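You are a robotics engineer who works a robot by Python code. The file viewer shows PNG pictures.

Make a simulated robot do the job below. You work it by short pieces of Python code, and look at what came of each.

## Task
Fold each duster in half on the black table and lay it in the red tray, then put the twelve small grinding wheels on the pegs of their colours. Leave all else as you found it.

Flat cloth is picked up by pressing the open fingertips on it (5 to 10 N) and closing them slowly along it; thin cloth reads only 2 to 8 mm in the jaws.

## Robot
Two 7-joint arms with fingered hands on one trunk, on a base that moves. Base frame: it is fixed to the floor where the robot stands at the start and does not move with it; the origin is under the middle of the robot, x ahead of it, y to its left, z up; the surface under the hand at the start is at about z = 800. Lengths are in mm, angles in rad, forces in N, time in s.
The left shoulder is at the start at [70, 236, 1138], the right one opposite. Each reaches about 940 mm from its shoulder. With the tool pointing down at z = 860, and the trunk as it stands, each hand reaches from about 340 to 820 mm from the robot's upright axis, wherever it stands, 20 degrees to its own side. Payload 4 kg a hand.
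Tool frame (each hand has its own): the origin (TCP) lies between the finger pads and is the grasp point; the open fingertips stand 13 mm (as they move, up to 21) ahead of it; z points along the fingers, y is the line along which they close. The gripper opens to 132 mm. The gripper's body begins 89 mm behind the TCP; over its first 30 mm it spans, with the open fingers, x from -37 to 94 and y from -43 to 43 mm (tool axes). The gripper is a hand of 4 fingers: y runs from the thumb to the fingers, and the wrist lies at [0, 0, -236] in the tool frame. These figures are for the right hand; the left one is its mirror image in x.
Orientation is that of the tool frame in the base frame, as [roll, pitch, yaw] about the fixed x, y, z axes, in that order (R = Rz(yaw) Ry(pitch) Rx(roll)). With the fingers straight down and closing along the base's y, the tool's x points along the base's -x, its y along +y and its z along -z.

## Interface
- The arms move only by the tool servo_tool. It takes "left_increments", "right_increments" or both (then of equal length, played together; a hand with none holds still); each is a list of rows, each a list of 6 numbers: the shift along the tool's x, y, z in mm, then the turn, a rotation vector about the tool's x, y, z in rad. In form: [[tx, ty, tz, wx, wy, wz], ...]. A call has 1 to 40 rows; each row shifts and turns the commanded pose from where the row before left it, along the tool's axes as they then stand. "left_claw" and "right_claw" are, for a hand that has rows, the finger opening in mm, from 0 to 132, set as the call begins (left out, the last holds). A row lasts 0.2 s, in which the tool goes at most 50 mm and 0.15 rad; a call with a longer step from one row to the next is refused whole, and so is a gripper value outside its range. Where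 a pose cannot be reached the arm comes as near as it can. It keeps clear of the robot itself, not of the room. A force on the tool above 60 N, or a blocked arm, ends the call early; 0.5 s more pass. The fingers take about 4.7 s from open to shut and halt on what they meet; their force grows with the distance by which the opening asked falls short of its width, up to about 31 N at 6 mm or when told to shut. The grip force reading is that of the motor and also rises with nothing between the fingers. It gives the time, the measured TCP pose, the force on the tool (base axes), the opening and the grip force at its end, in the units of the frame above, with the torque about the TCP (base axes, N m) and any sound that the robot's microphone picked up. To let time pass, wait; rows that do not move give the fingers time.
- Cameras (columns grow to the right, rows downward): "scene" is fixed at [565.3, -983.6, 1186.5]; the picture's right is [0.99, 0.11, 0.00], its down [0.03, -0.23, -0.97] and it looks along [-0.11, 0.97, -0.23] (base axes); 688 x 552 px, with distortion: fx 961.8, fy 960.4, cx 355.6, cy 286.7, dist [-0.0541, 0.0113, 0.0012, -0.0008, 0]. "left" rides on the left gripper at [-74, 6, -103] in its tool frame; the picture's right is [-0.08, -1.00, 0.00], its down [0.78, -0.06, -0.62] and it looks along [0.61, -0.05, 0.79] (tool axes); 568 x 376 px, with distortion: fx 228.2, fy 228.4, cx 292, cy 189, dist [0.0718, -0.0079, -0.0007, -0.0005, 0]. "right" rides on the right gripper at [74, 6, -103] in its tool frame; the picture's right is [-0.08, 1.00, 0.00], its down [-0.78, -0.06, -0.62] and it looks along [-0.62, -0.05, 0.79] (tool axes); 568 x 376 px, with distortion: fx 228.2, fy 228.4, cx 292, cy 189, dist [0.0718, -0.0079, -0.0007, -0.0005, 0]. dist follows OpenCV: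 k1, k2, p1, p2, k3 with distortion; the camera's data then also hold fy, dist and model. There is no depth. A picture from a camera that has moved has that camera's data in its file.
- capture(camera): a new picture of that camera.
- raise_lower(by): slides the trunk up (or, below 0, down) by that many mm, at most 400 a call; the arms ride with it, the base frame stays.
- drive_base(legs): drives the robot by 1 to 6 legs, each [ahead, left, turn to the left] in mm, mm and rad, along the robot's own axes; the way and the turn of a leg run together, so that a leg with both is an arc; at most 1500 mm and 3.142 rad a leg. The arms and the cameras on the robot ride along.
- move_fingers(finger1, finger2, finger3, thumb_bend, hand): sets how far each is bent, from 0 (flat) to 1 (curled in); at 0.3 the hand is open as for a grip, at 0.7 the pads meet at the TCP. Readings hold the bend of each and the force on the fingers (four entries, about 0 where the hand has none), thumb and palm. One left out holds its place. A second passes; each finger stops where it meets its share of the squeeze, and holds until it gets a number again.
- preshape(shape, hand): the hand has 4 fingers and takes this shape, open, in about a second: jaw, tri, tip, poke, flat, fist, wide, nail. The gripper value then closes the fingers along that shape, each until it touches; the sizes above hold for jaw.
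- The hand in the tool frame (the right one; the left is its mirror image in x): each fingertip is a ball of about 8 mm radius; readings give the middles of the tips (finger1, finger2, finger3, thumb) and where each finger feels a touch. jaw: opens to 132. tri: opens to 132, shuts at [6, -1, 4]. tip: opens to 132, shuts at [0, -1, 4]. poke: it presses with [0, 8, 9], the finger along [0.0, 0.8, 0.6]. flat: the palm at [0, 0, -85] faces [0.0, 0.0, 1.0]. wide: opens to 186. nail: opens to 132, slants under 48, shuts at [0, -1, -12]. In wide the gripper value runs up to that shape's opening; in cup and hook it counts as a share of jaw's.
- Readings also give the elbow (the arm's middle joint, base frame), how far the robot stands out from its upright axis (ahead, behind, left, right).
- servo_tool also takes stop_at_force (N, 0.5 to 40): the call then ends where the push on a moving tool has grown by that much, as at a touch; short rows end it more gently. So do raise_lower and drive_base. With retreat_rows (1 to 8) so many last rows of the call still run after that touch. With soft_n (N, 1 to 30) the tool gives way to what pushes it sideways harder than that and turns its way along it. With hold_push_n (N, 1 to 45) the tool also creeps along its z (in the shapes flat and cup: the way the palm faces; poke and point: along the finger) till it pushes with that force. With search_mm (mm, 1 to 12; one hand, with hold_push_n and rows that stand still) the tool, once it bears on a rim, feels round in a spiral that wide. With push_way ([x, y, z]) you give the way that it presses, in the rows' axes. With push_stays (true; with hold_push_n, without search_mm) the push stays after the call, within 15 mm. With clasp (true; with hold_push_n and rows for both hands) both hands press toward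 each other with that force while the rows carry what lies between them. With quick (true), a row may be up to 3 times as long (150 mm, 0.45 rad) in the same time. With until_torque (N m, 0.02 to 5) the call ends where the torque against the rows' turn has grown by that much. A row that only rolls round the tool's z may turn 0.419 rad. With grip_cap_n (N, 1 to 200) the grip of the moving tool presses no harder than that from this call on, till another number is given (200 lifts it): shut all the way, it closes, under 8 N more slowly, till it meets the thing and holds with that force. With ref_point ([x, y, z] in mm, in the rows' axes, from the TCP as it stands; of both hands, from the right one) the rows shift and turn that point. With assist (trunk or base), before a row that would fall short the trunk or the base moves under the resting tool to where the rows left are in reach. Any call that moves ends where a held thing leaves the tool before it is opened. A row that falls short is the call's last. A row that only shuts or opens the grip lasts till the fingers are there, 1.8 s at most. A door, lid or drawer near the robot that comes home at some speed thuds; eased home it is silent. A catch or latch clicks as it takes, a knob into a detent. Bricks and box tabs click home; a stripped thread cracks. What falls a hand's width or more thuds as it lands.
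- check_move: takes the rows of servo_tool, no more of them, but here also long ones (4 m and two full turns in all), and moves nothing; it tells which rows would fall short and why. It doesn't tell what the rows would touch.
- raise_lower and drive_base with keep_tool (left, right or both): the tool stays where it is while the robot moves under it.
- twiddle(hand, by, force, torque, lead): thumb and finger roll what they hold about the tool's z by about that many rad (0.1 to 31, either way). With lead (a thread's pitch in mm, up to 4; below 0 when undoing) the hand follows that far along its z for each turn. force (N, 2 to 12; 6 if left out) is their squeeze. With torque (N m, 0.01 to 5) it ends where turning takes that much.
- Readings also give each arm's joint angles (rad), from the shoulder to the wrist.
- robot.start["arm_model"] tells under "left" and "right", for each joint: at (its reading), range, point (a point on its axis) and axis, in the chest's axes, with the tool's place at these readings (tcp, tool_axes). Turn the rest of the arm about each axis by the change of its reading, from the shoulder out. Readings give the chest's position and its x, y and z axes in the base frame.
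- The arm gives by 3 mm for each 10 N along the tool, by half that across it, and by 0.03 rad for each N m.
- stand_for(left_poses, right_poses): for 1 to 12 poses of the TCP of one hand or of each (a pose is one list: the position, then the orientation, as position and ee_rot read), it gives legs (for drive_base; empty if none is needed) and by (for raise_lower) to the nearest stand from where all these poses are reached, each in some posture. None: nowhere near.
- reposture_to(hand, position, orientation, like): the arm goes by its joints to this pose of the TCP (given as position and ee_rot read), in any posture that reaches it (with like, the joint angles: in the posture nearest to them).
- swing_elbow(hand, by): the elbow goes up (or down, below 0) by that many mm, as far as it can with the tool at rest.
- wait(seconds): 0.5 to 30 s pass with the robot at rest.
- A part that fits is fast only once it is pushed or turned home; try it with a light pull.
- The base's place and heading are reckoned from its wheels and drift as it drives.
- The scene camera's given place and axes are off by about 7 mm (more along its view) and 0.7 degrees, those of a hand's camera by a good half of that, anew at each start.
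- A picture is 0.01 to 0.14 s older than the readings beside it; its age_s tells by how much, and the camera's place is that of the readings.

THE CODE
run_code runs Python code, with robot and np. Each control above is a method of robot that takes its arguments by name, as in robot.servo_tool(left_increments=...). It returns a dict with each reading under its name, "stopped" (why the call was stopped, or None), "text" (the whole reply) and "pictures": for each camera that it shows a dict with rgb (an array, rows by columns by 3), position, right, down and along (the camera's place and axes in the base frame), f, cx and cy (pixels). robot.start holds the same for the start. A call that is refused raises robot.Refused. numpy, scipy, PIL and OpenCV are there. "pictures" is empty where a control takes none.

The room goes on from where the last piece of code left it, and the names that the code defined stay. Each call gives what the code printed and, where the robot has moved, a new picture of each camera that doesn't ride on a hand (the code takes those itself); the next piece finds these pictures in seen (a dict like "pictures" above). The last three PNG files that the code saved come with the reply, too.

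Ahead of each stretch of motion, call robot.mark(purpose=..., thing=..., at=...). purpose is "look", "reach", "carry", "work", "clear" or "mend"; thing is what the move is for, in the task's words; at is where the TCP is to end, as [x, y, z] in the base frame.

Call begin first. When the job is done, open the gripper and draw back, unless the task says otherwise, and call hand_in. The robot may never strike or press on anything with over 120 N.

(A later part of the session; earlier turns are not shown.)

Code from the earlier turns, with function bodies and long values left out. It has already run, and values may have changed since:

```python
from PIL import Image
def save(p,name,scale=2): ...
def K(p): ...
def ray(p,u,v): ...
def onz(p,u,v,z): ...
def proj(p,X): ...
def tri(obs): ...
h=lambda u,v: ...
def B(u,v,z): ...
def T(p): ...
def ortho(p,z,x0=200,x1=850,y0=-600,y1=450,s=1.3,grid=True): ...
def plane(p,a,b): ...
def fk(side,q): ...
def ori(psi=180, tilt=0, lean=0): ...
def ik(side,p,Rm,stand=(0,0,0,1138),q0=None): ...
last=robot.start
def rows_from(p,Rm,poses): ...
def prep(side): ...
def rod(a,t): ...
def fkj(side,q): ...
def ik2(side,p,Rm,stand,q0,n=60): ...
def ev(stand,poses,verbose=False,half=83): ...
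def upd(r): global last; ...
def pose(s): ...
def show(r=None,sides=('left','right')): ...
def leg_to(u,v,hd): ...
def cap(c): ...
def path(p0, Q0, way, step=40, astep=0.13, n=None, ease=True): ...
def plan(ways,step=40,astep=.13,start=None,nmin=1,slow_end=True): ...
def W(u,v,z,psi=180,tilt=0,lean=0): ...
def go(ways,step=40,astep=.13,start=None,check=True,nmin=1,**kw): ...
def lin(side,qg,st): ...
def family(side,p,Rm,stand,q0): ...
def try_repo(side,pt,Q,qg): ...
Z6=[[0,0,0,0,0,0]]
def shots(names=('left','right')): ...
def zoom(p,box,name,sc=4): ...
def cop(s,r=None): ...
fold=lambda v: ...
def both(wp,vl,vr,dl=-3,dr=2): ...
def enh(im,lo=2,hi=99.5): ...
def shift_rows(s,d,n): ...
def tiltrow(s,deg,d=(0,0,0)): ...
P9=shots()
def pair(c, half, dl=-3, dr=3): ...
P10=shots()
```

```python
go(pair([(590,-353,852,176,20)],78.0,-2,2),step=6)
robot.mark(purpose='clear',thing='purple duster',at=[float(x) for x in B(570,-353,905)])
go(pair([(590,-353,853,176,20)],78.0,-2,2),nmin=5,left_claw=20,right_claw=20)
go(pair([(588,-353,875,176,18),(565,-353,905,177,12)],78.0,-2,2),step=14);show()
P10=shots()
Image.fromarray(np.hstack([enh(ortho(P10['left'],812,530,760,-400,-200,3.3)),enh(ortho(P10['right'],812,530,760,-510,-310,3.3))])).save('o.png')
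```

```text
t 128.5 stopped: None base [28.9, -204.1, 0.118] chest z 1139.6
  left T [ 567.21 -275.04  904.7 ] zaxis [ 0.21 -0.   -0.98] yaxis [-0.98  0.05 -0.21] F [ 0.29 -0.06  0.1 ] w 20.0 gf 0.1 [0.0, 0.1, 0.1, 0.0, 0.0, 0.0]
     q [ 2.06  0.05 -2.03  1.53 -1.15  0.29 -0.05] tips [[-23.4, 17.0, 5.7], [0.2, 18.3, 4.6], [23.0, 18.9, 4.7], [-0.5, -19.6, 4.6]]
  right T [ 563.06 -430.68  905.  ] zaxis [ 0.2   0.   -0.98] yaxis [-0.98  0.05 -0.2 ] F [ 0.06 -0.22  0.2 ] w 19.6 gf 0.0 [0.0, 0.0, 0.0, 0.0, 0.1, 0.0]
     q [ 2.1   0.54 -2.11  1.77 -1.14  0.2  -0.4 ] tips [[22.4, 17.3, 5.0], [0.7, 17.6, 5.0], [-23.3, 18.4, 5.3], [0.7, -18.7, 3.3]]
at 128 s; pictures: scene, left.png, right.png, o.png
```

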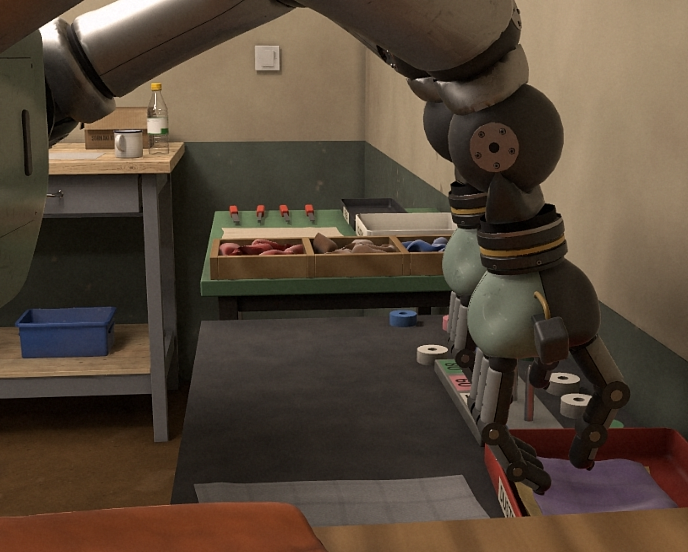

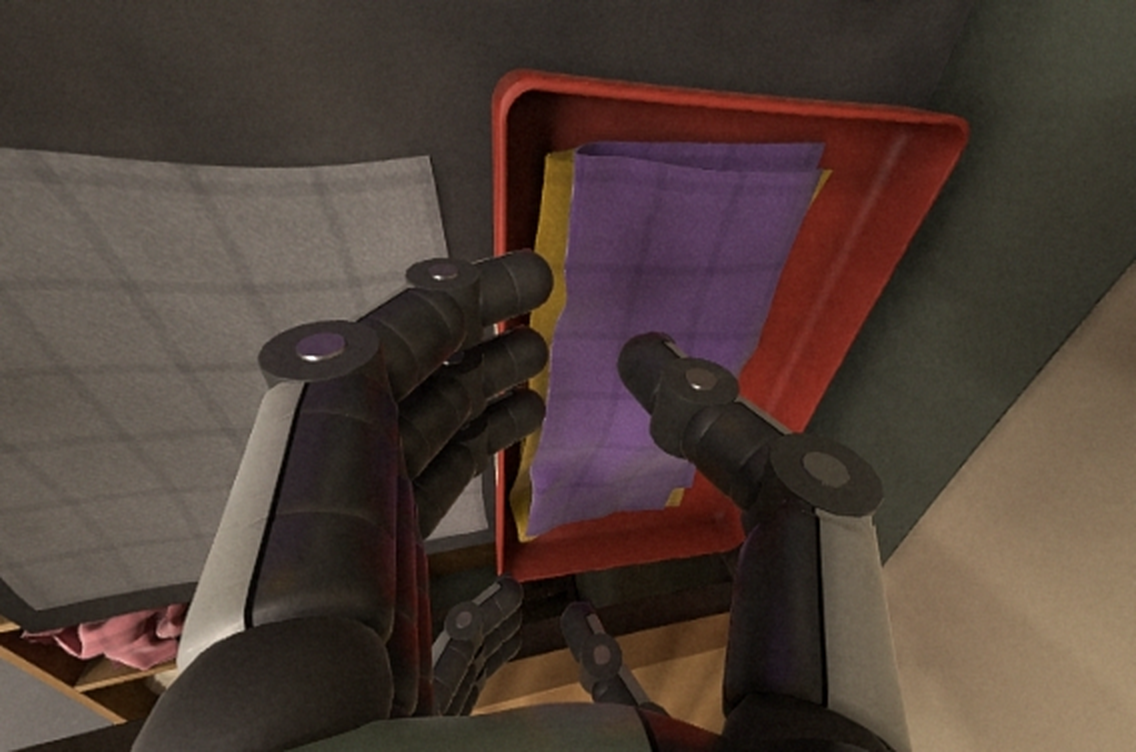

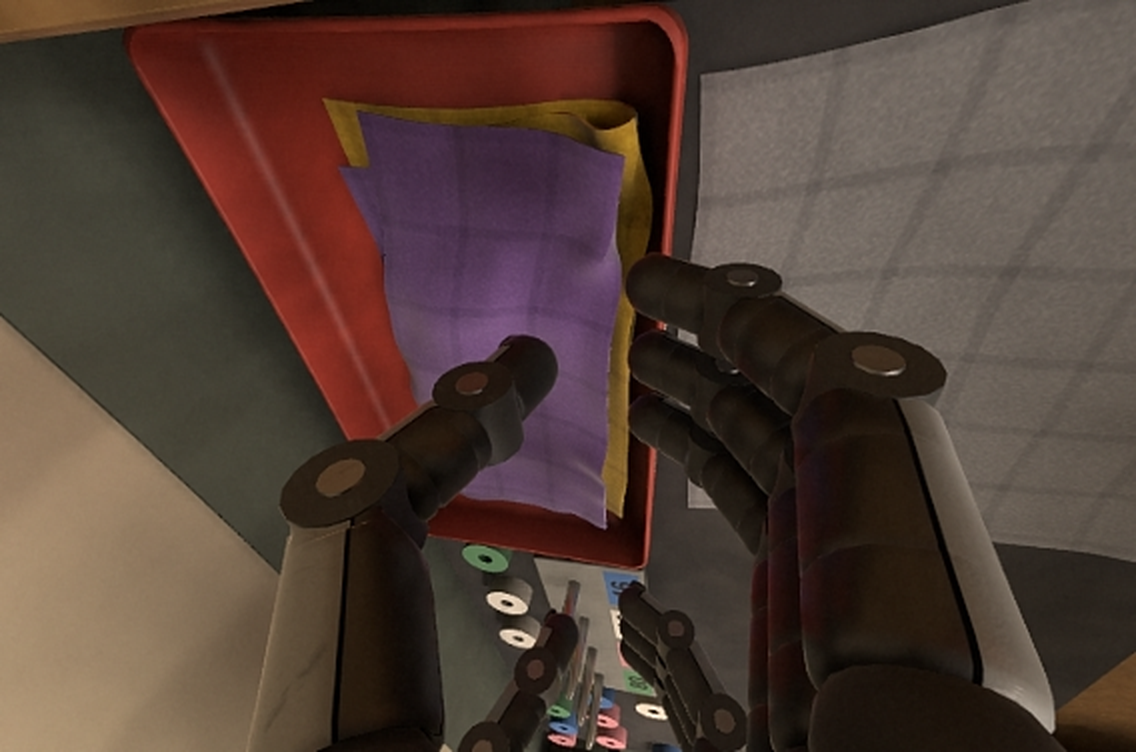

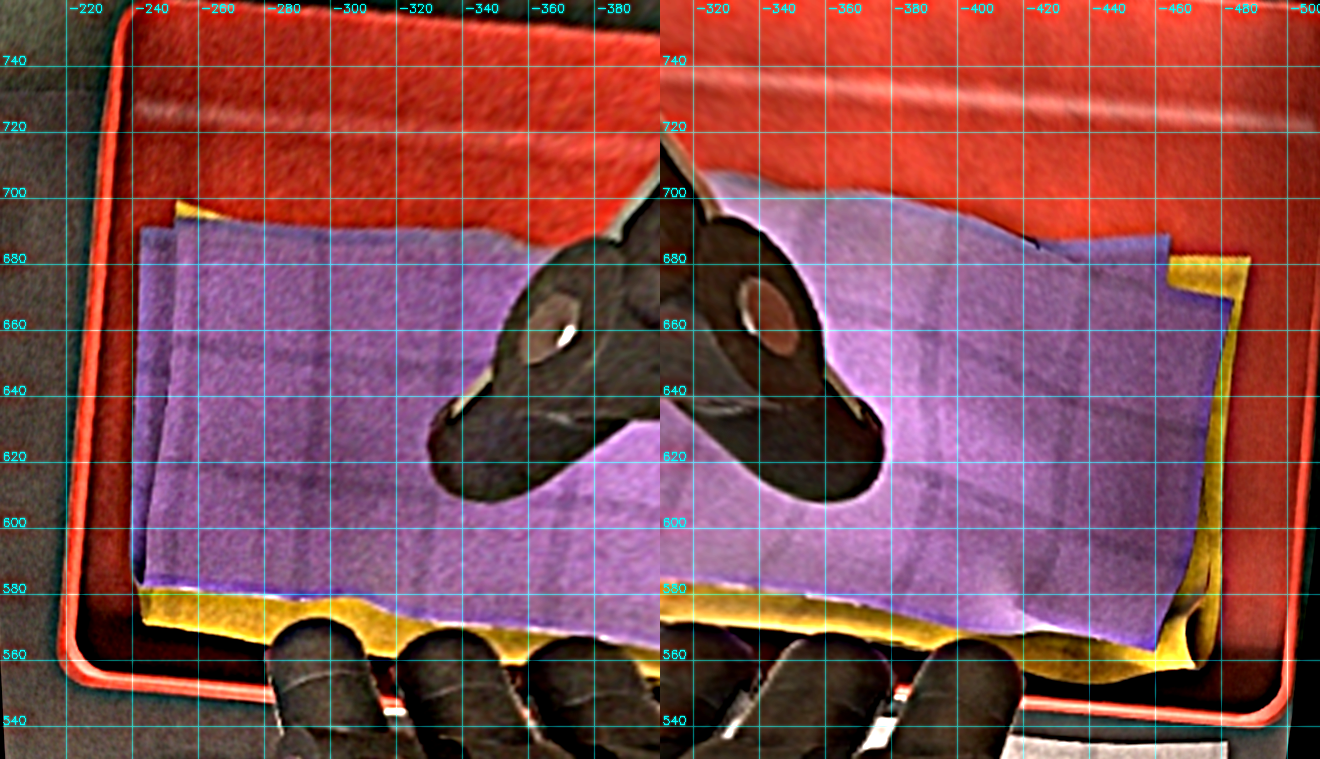

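```python
robot.mark(purpose='reach',thing='grey duster',at=[float(x) for x in B(400,-357,816)])
go({'left':[W(480,-275,890,179,4),W(399,-275,850,180,-1.4)],'right':[W(480,-434,892,179,4),W(402,-438,850,180,-1.2)]},step=24,left_claw=54,right_claw=54);show()
P11=shots()
Image.fromarray(np.hstack([enh(ortho(P11['left'],803,250,560,-380,-210,3.5)),enh(ortho(P11['right'],803,250,560,-510,-340,3.5))])).save('o.png')
```

```text
t 130.6 stopped: None base [28.9, -204.1, 0.118] chest z 1140.1
  left T [ 398.89 -275.25  849.8 ] zaxis [-0.03  0.   -1.  ] yaxis [-1.   -0.    0.03] F [-0.12 -0.08  0.3 ] w 53.5 gf 0.1 [0.0, 0.0, 0.0, 0.1, 0.0, 0.0]
     q [ 1.96  0.09 -1.92  1.9  -1.15  0.29  0.32] tips [[-23.2, 35.2, 5.7], [0.4, 35.5, 5.0], [22.7, 34.8, 4.9], [0.2, -36.6, 3.6]]
  right T [ 401.61 -438.48  849.4 ] zaxis [-0.02 -0.   -1.  ] yaxis [-1.    0.    0.02] F [0.34 0.13 0.5 ] w 53.0 gf 0.1 [0.1, 0.0, 0.0, 0.0, 0.0, 0.1]
     q [ 2.08  0.69 -2.13  2.18 -1.19  0.21 -0.24] tips [[23.1, 34.8, 4.8], [-0.2, 35.2, 4.9], [-23.2, 35.4, 4.8], [-0.5, -35.9, 3.9]]
at 131 s; pictures: scene, left.png, right.png, o.png
```

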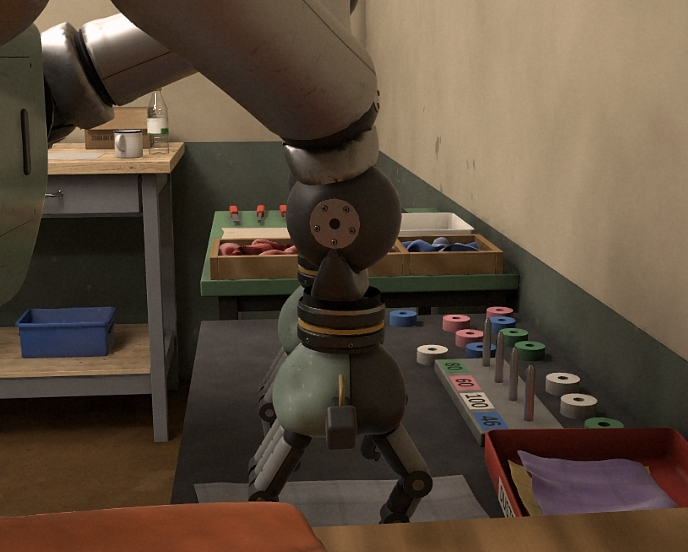

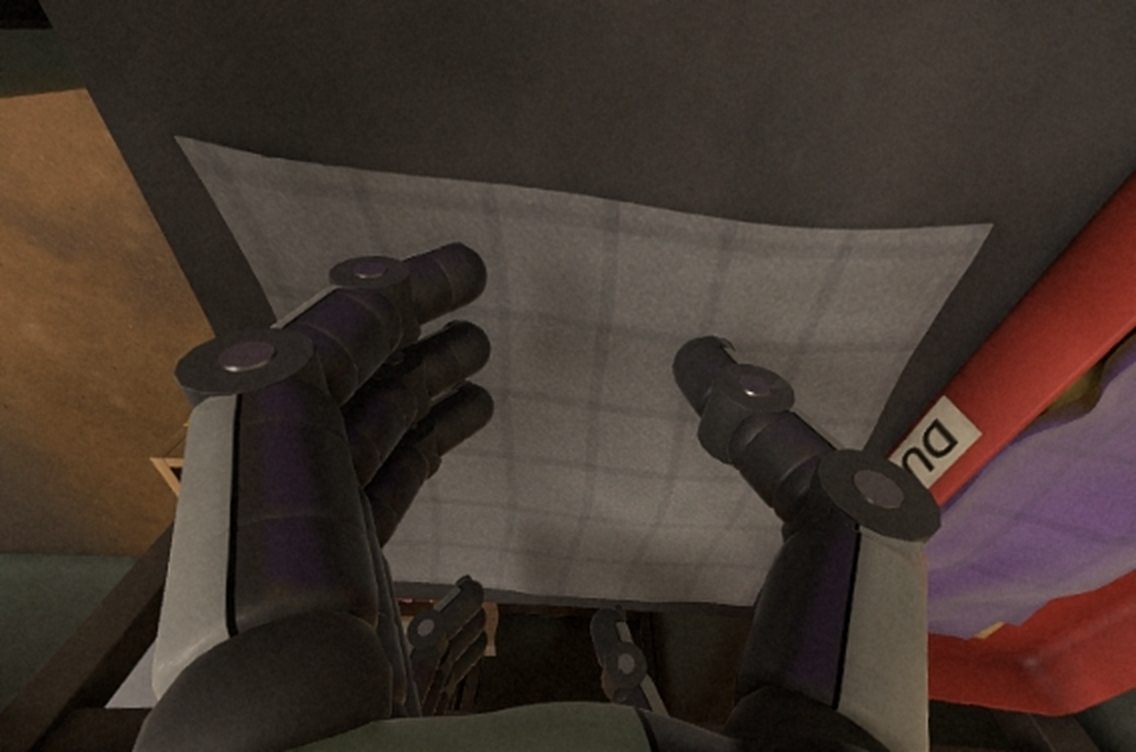

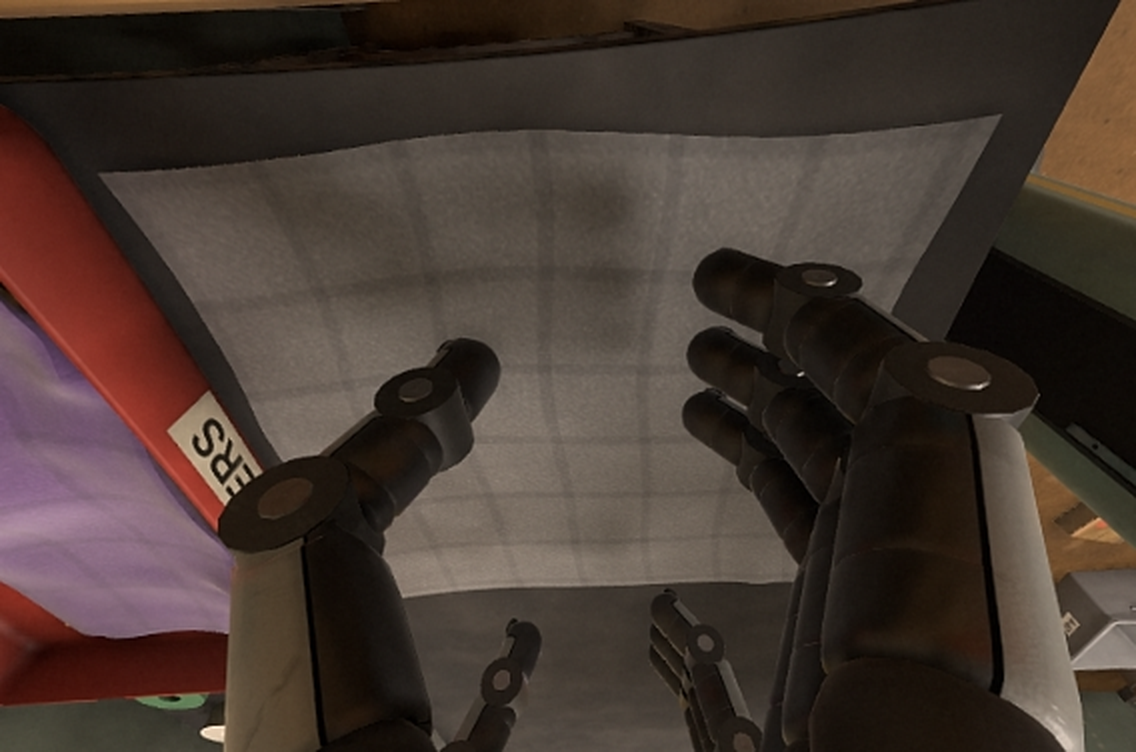

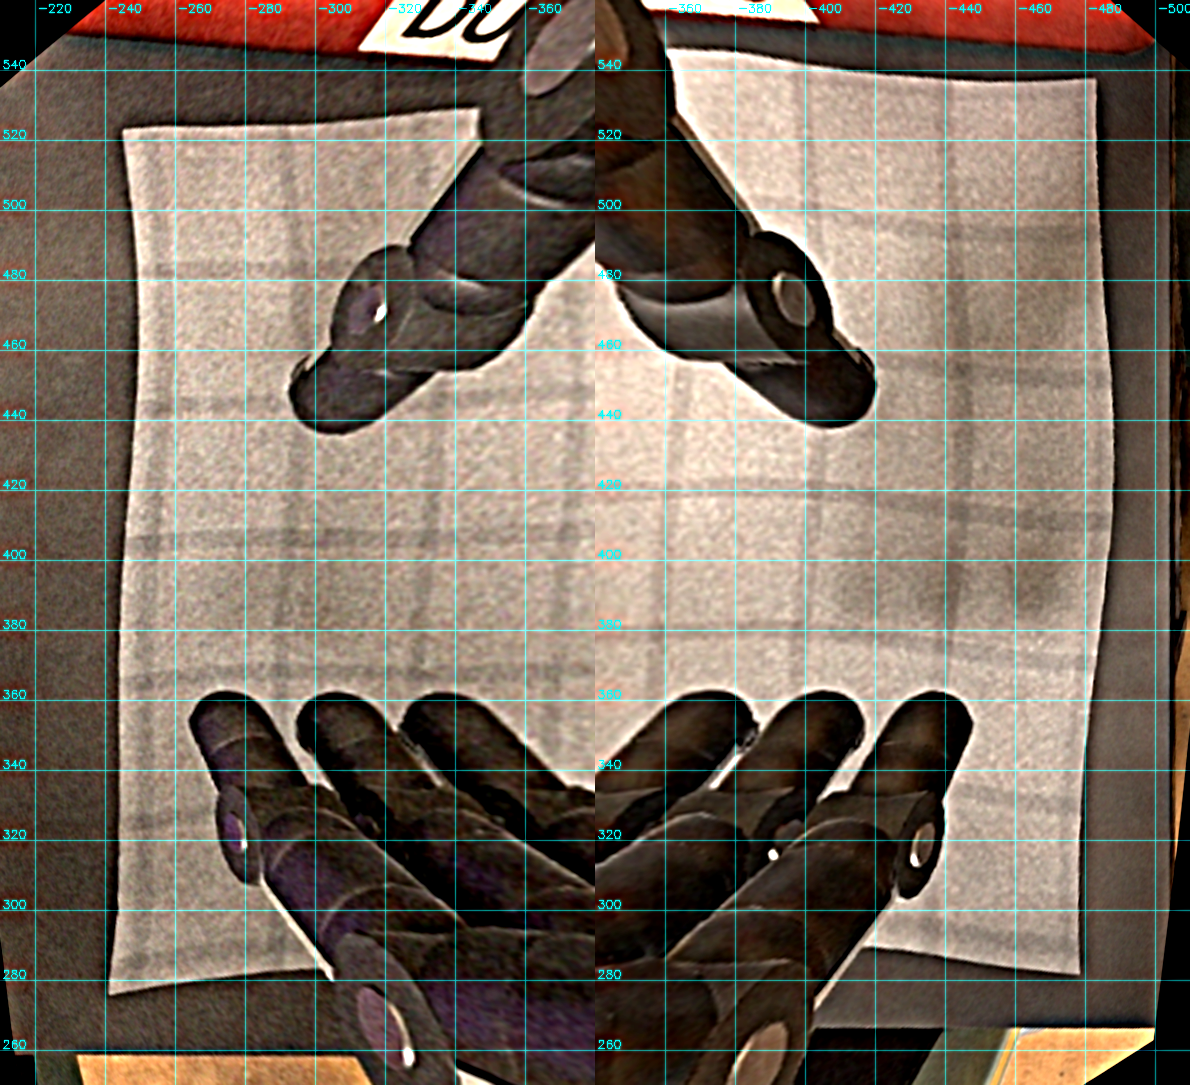

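```python
go({'left':[W(394,-281,819,180,-1.5)],'right':[W(405,-440,819.5,180,-1.3)]},step=12)
robot.mark(purpose='work',thing='grey duster',at=[float(x) for x in B(400,-360,816)])
r=upd(robot.servo_tool(left_increments=Z6*5,right_increments=Z6*5,hold_push_n=5));show();print(cop('left'),cop('right'))
if min(last['left_force'][2],last['right_force'][2])<3.5:
    r=upd(robot.servo_tool(left_increments=Z6*4,right_increments=Z6*4,hold_push_n=5));show();print(cop('left'),cop('right'))
```

```text
t 133.2 stopped: None base [28.8, -204.1, 0.118] chest z 1139.4
  left T [ 394.25 -281.21  815.5 ] zaxis [-0.02  0.   -1.  ] yaxis [-1.   -0.    0.02] F [-0.45  0.3   5.7 ] w 53.7 gf 0.1 [0.0, 0.0, 0.0, 0.1, 0.0, 0.0]
     q [ 1.9   0.06 -1.95  1.89 -1.12  0.22  0.33] tips [[-23.2, 35.2, 5.7], [0.4, 35.5, 5.0], [22.7, 34.8, 4.9], [0.2, -35.9, 2.7]]
  right T [ 405.57 -440.04  816.4 ] zaxis [-0.02 -0.   -1.  ] yaxis [-1.   -0.    0.02] F [-0.28 -0.86  4.  ] w 53.5 gf 0.0 [0.0, 0.1, 0.0, 0.0, 0.1, 0.0]
     q [ 2.02  0.68 -2.17  2.15 -1.13  0.14 -0.27] tips [[23.1, 34.8, 4.8], [-0.2, 35.2, 4.9], [-23.2, 35.4, 4.8], [0.4, -35.3, 3.3]]
[23.4   0.41] [26.9  -5.72]
at 133 s; pictures: scene
```

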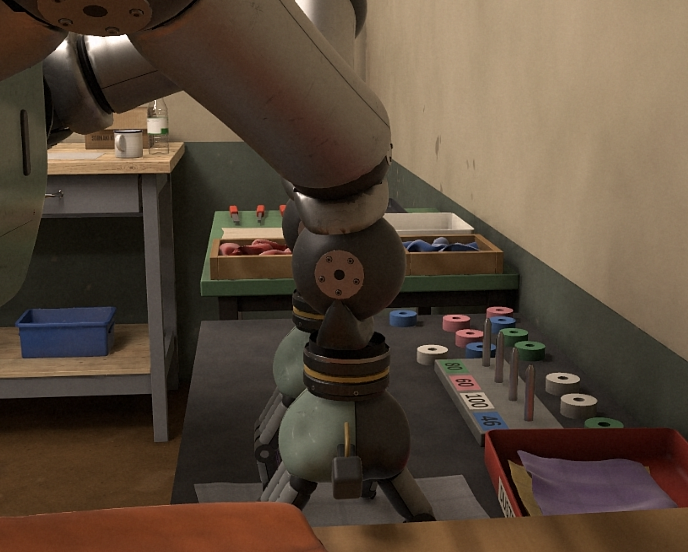

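```python
r=upd(robot.servo_tool(left_increments=Z6*2,right_increments=Z6*2,hold_push_n=5,left_claw=22,right_claw=22));show();print(cop('left'),cop('right'))
P11=shots()
Image.fromarray(np.hstack([enh(ortho(P11['left'],803,250,560,-380,-210,3.5)),enh(ortho(P11['right'],803,250,560,-510,-340,3.5))])).save('o.png')
```

```text
t 136.0 stopped: stopped in row 2 (right hand): the held thing left the tool; the commanded pose is now the measured one base [28.9, -204.1, 0.118] chest z 1139.2
  left T [ 392.53 -280.64  815.3 ] zaxis [-0.03 -0.   -1.  ] yaxis [-1.    0.01  0.03] F [-0.34 -0.13  0.5 ] w 19.4 gf 2.3 [0.0, 0.0, 0.0, 0.0, 0.0, 0.1]
     q [ 1.9   0.06 -1.95  1.89 -1.12  0.23  0.32] tips [[-22.7, 14.9, 5.0], [-0.2, 14.6, 5.5], [23.4, 17.7, 5.6], [-0.5, -18.5, 2.0]]
  right T [ 406.36 -440.21  816.4 ] zaxis [-0.01 -0.   -1.  ] yaxis [-1.   -0.    0.01] F [ 0.39 -0.08  0.7 ] w 22.0 gf 7.1 [0.0, 0.0, 0.1, 0.1, 0.0, 0.0]
     q [ 2.02  0.68 -2.17  2.15 -1.13  0.14 -0.27] tips [[22.8, 14.6, 5.7], [0.6, 14.7, 4.9], [-23.1, 16.4, 4.8], [0.6, -20.7, 2.9]]
[55.76 69.94] [13.97 -2.97]
at 136 s; pictures: scene, left.png, right.png, o.png
```

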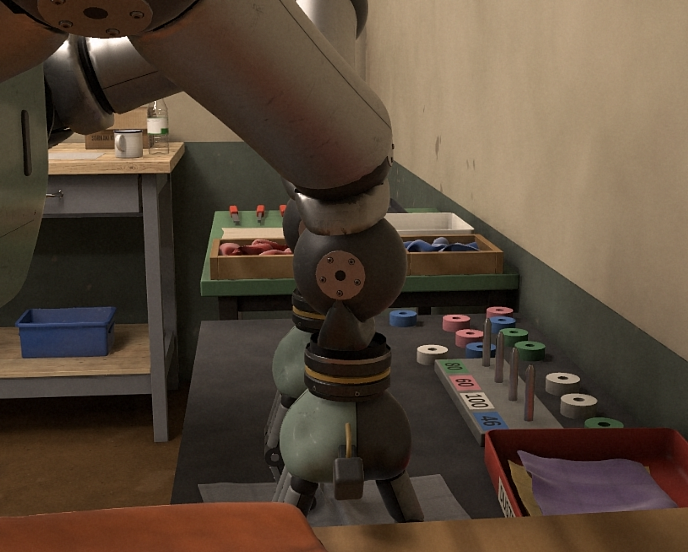

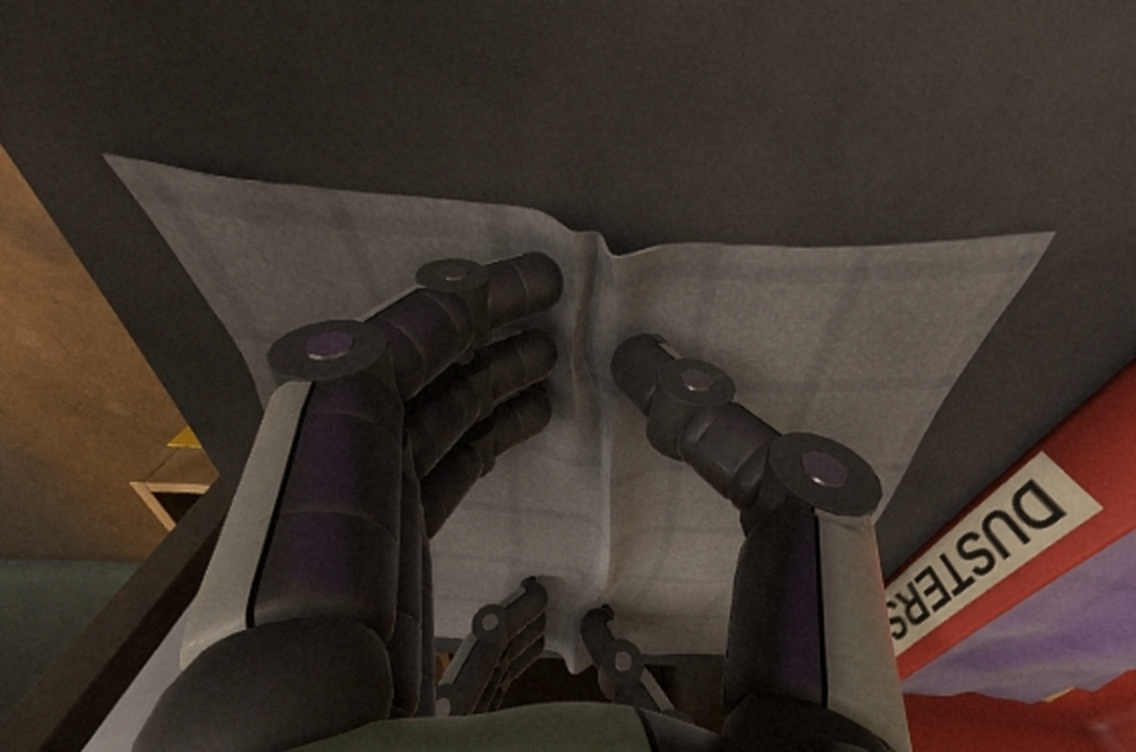

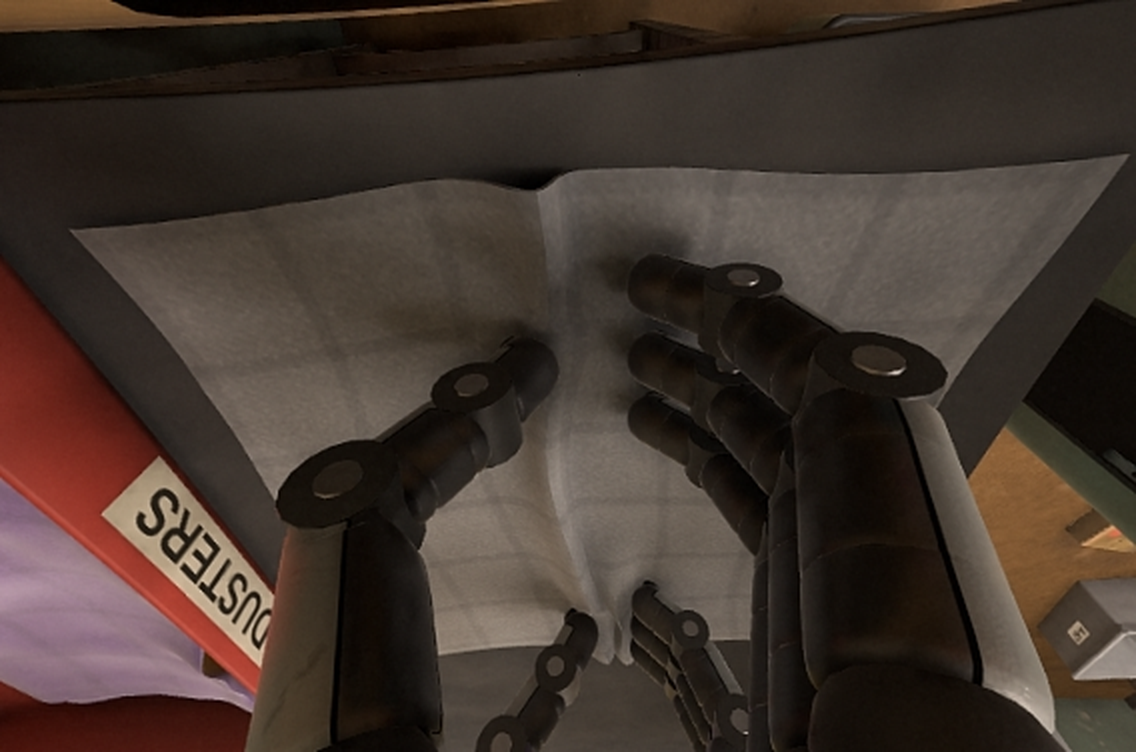

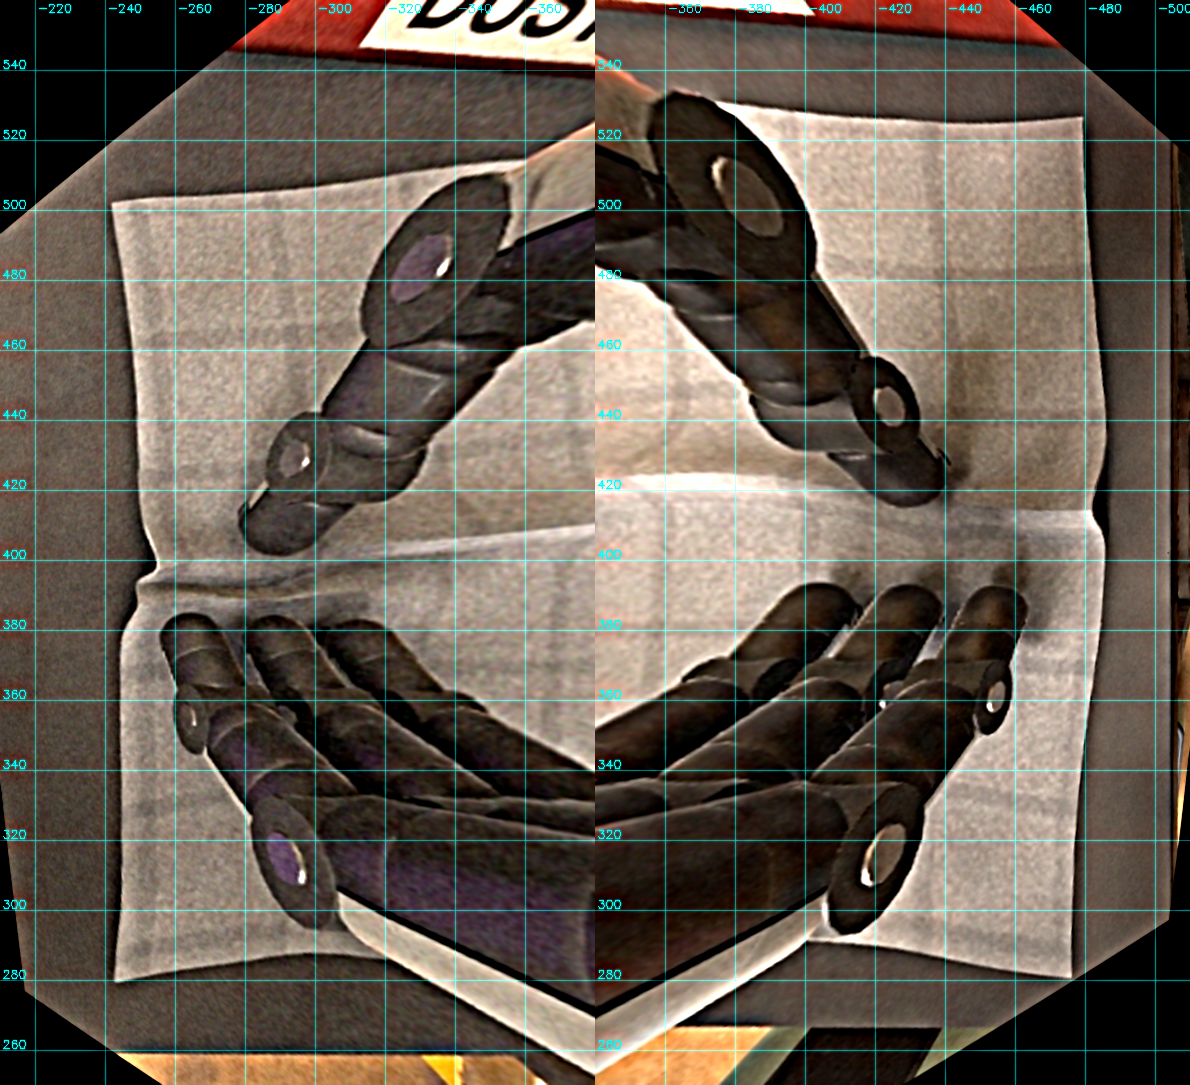

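```python
dn=[[0,0,1,0,0,0]]+Z6*2
r=upd(robot.servo_tool(left_increments=dn,right_increments=dn,hold_push_n=5));show();print(cop('left'),cop('right'))
r=upd(robot.servo_tool(left_increments=Z6*4,right_increments=shift_rows('right',(-4,0,0),3)+Z6,hold_push_n=4,left_claw=12,right_claw=12));show();print(cop('left'),cop('right'))
P11=shots()
Image.fromarray(np.hstack([enh(ortho(P11['left'],803,250,560,-380,-210,3.5)),enh(ortho(P11['right'],803,250,560,-510,-340,3.5))])).save('o.png')
```

```text
t 137.4 stopped: None base [28.8, -204.1, 0.118] chest z 1139.3
  left T [ 392.82 -280.71  815.2 ] zaxis [-0.03 -0.   -1.  ] yaxis [-1.    0.    0.03] F [-0.12 -0.08  4.3 ] w 18.0 gf 0.9 [0.1, 0.0, 0.0, 0.0, 0.1, 0.0]
     q [ 1.9   0.06 -1.95  1.89 -1.12  0.22  0.32] tips [[-22.7, 14.9, 5.0], [-0.2, 14.6, 5.5], [23.1, 16.7, 4.7], [-0.1, -18.1, 2.4]]
  right T [ 406.06 -440.14  816.6 ] zaxis [-0.01 -0.   -1.  ] yaxis [-1.   -0.    0.01] F [-2.74 -0.85  5.1 ] w 21.6 gf 0.1 [0.0, 0.0, 0.0, 0.0, 0.1, 0.0]
     q [ 2.02  0.68 -2.17  2.15 -1.13  0.14 -0.27] tips [[23.0, 19.6, 4.9], [-0.5, 18.5, 5.4], [-23.9, 18.9, 5.3], [-0.6, -18.7, 2.4]]
[11.03  7.16] [17.26 -3.67]
t 138.7 stopped: None base [28.9, -204.1, 0.118] chest z 1139.1
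  left T [ 392.51 -280.74  814.9 ] zaxis [-0.03 -0.   -1.  ] yaxis [-1.    0.01  0.03] F [-1.02  0.01  4.1 ] w 11.2 gf 3.7 [0.0, 0.0, 0.0, 0.1, 0.1, 0.0]
     q [ 1.9   0.06 -1.95  1.89 -1.12  0.23  0.32] tips [[-23.1, 9.7, 4.5], [-0.9, 9.2, 4.5], [23.6, 12.0, 4.4], [0.6, -11.8, 1.7]]
  right T [ 402.45 -440.3   816.  ] zaxis [-0.01 -0.   -1.  ] yaxis [-1.   -0.    0.01] F [ 1.19 -0.15  1.8 ] w 9.9 gf 3.0 [0.0, 0.0, 0.1, 0.0, 0.0, 0.0]
     q [ 2.02  0.68 -2.17  2.16 -1.13  0.13 -0.26] tips [[22.9, 11.9, 4.0], [-0.2, 10.6, 4.3], [-22.8, 13.0, 5.0], [-0.2, -11.9, 1.7]]
[-11.06  -5.13] [-12.02  -3.12]
at 139 s; pictures: scene, left.png, right.png, o.png
```

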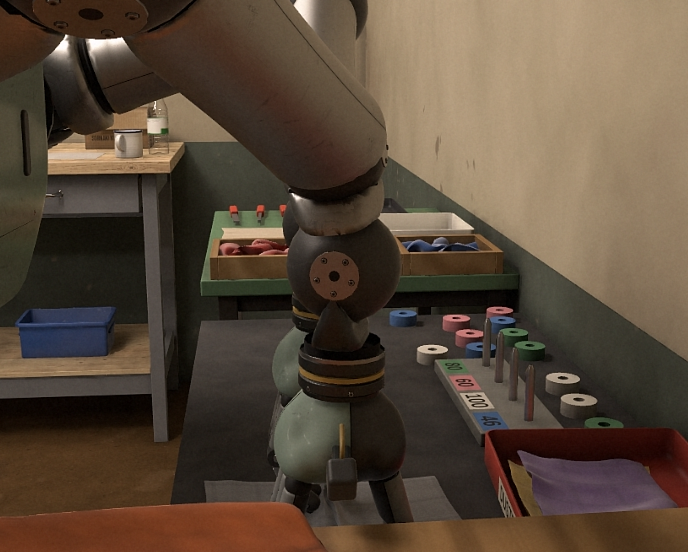

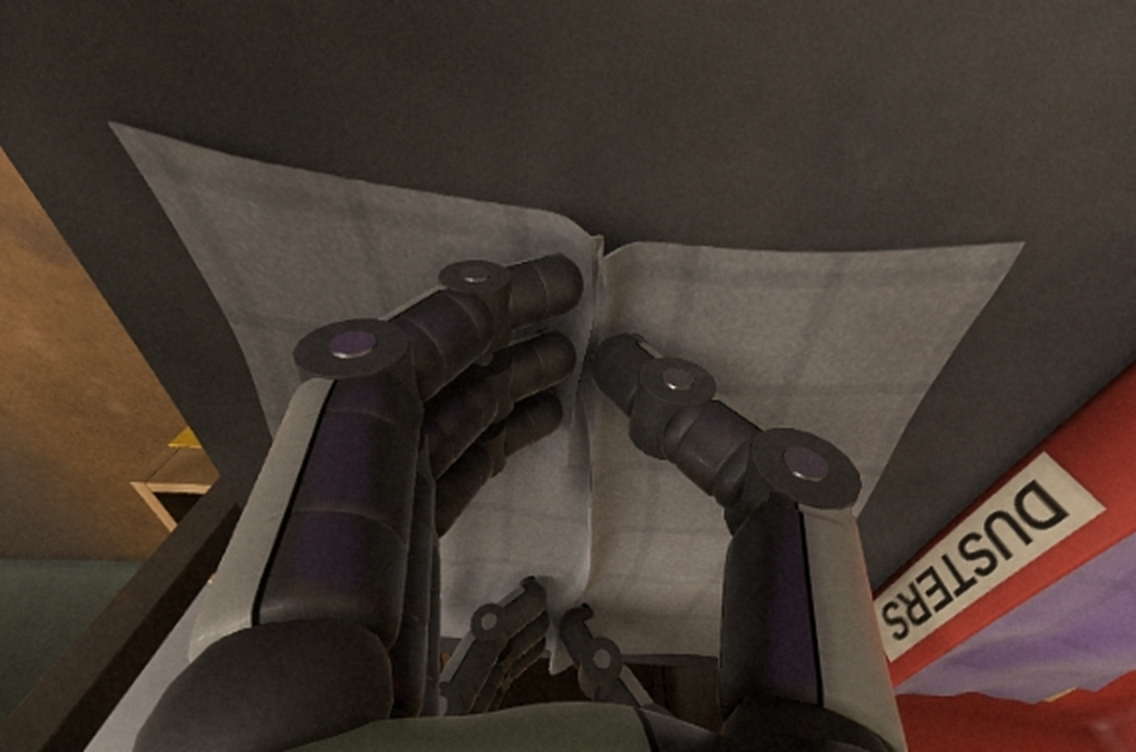

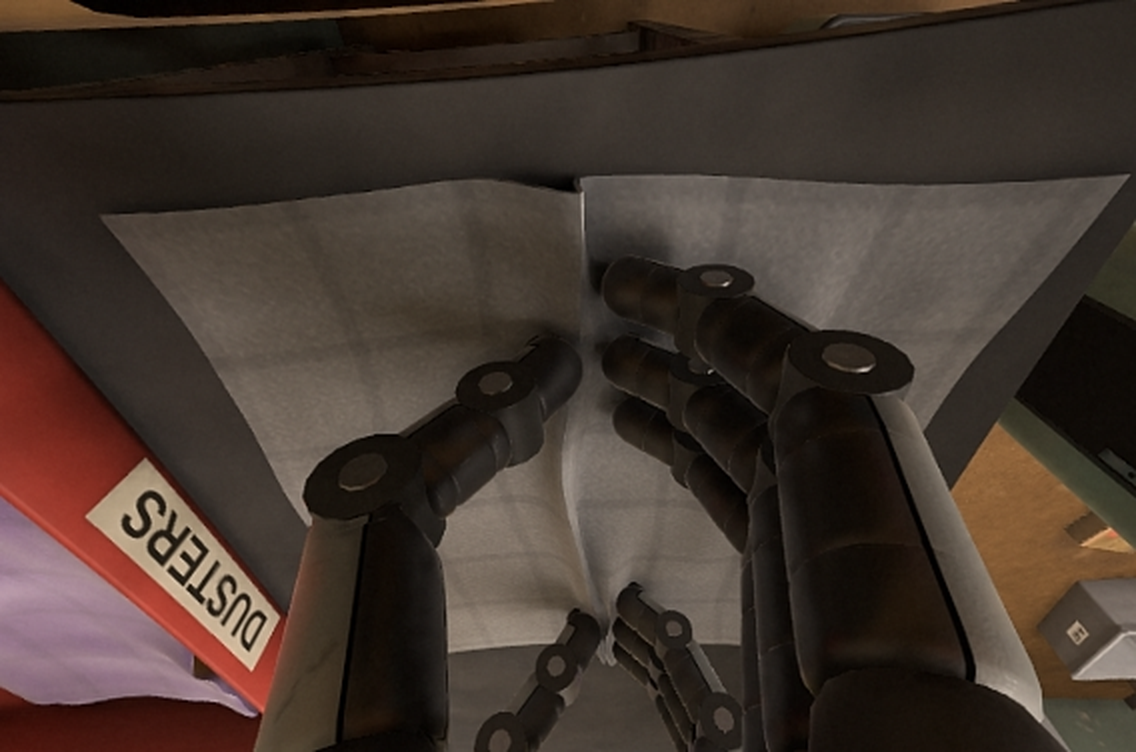

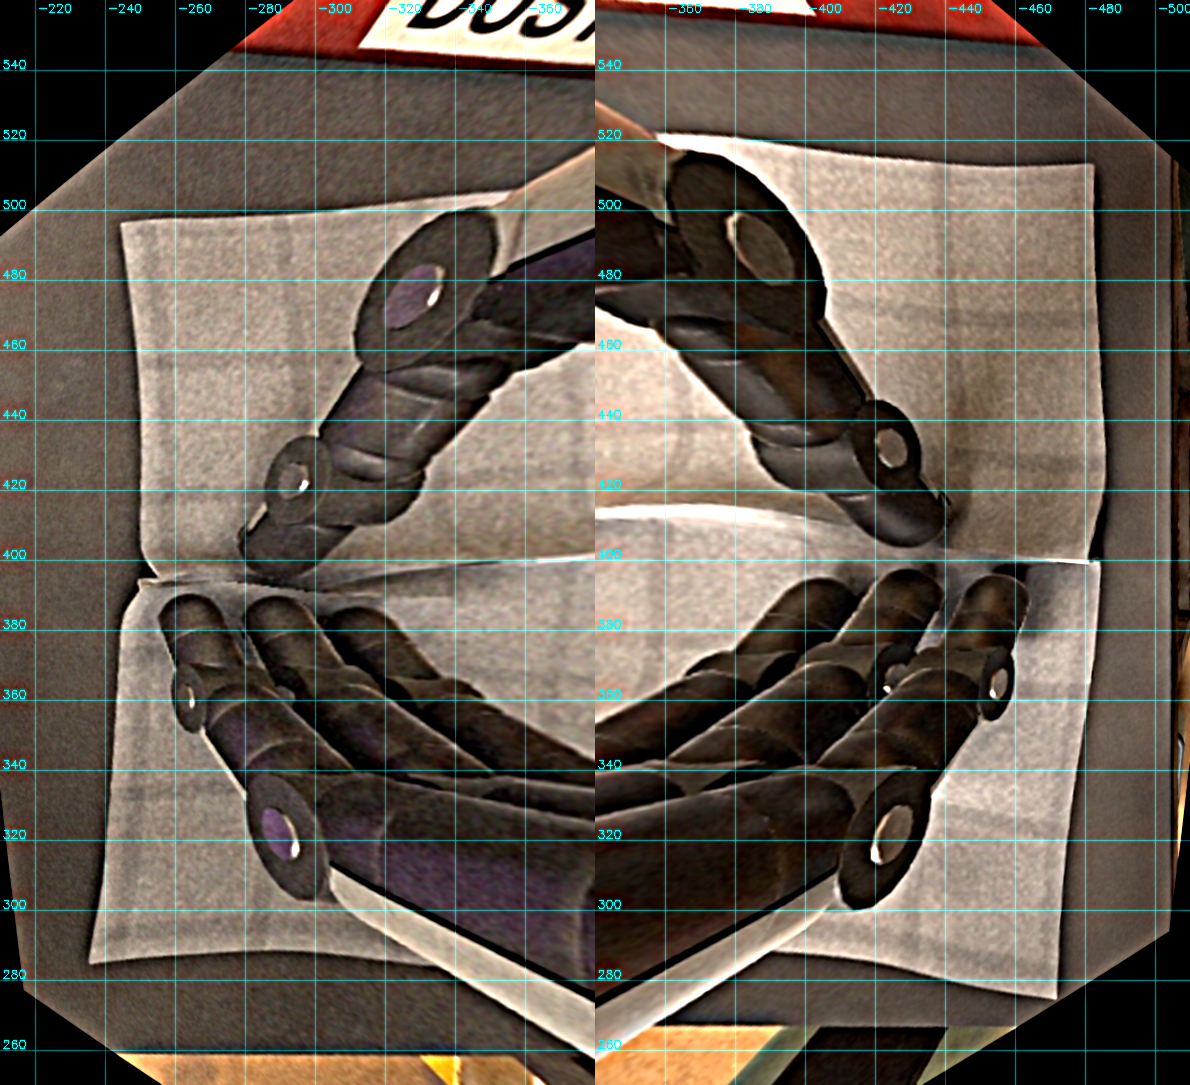

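```python
r=upd(robot.servo_tool(left_increments=[[0,0,-1.5,0,0,0]],right_increments=[[0,0,-3,0,0,0]]))
r=upd(robot.servo_tool(left_increments=Z6*4,right_increments=[tiltrow('right',1.2,(-3.5,0,0))]+shift_rows('right',(-3.5,0,0),1)+Z6*2,left_claw=2,right_claw=25,grip_cap_n=7));show()
r=upd(robot.servo_tool(right_increments=[[0,0,1.5,0,0,0]]+Z6*4,hold_push_n=4));show(sides=('right',));print(cop('right'))
r=upd(robot.servo_tool(right_increments=shift_rows('right',(7,0,0),3)+Z6,hold_push_n=4,right_claw=12));show();print(cop('right'))
P11=shots()
Image.fromarray(np.hstack([enh(ortho(P11['left'],803,250,560,-380,-210,3.5)),enh(ortho(P11['right'],803,250,560,-510,-340,3.5))])).save('o.png')
```

```text
t 141.4 stopped: None base [28.9, -204.1, 0.118] chest z 1139.1
  left T [ 392.16 -280.46  815.7 ] zaxis [-0.03 -0.   -1.  ] yaxis [-1.    0.01  0.03] F [-0.43 -0.11  1.  ] w 5.3 gf 6.9 [0.1, 0.0, 0.0, 0.0, 0.0, 0.0]
     q [ 1.9   0.07 -1.95  1.89 -1.12  0.23  0.33] tips [[-23.2, 5.3, 4.1], [0.0, 8.5, 5.6], [22.8, 5.9, 4.2], [0.7, -9.1, 2.2]]
  right T [ 395.69 -439.88  818.7 ] zaxis [ 0. -0. -1.] yaxis [-1. -0. -0.] F [0.12 0.08 0.1 ] w 23.1 gf 0.0 [0.0, 0.0, 0.1, 0.0, 0.0, 0.0]
     q [ 2.03  0.7  -2.17  2.2  -1.14  0.1  -0.23] tips [[22.7, 19.6, 6.2], [0.0, 20.2, 3.5], [-22.2, 21.5, 5.7], [-0.1, -21.7, 3.9]]
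t 142.8 stopped: None base [28.8, -204.1, 0.118] chest z 1139.1
  right T [ 395.93 -439.73  816.7 ] zaxis [ 0.01  0.   -1.  ] yaxis [-1.   -0.   -0.01] F [-0.83 -0.54  4.7 ] w 24.6 gf 0.1 [0.1, 0.0, 0.1, 0.0, 0.1, 0.1]
     q [ 2.02  0.7  -2.17  2.2  -1.13  0.1  -0.24] tips [[23.2, 19.9, 4.7], [0.0, 20.2, 3.5], [-22.7, 22.1, 5.0], [-0.1, -21.7, 3.9]]
[-2.52 -1.64]
t 144.1 stopped: None base [28.9, -204.1, 0.118] chest z 1139.1
  left T [ 392.16 -280.46  816.3 ] zaxis [-0.03 -0.   -1.  ] yaxis [-1.    0.01  0.03] F [-0.77 -0.25  1.6 ] w 2.6 gf 7.0 [0.0, 0.0, 0.0, 0.0, 0.0, 0.0]
     q [ 1.9   0.07 -1.95  1.89 -1.12  0.23  0.33] tips [[-23.2, 5.3, 4.2], [0.0, 8.5, 5.6], [23.1, 4.6, 4.0], [0.4, -8.6, 2.3]]
  right T [ 401.83 -439.86  815.8 ] zaxis [ 0.01 -0.   -1.  ] yaxis [-1.   -0.   -0.01] F [-0.2   0.04  1.3 ] w 12.1 gf 5.4 [0.1, 0.1, 0.0, 0.0, 0.1, 0.1]
     q [ 2.02  0.69 -2.17  2.18 -1.13  0.1  -0.25] tips [[23.2, 12.0, 5.1], [-0.3, 12.6, 4.6], [-23.1, 13.1, 4.4], [-0.1, -9.5, 1.3]]
[-53.14 -28.03]
at 144 s; pictures: scene, left.png, right.png, o.png
```

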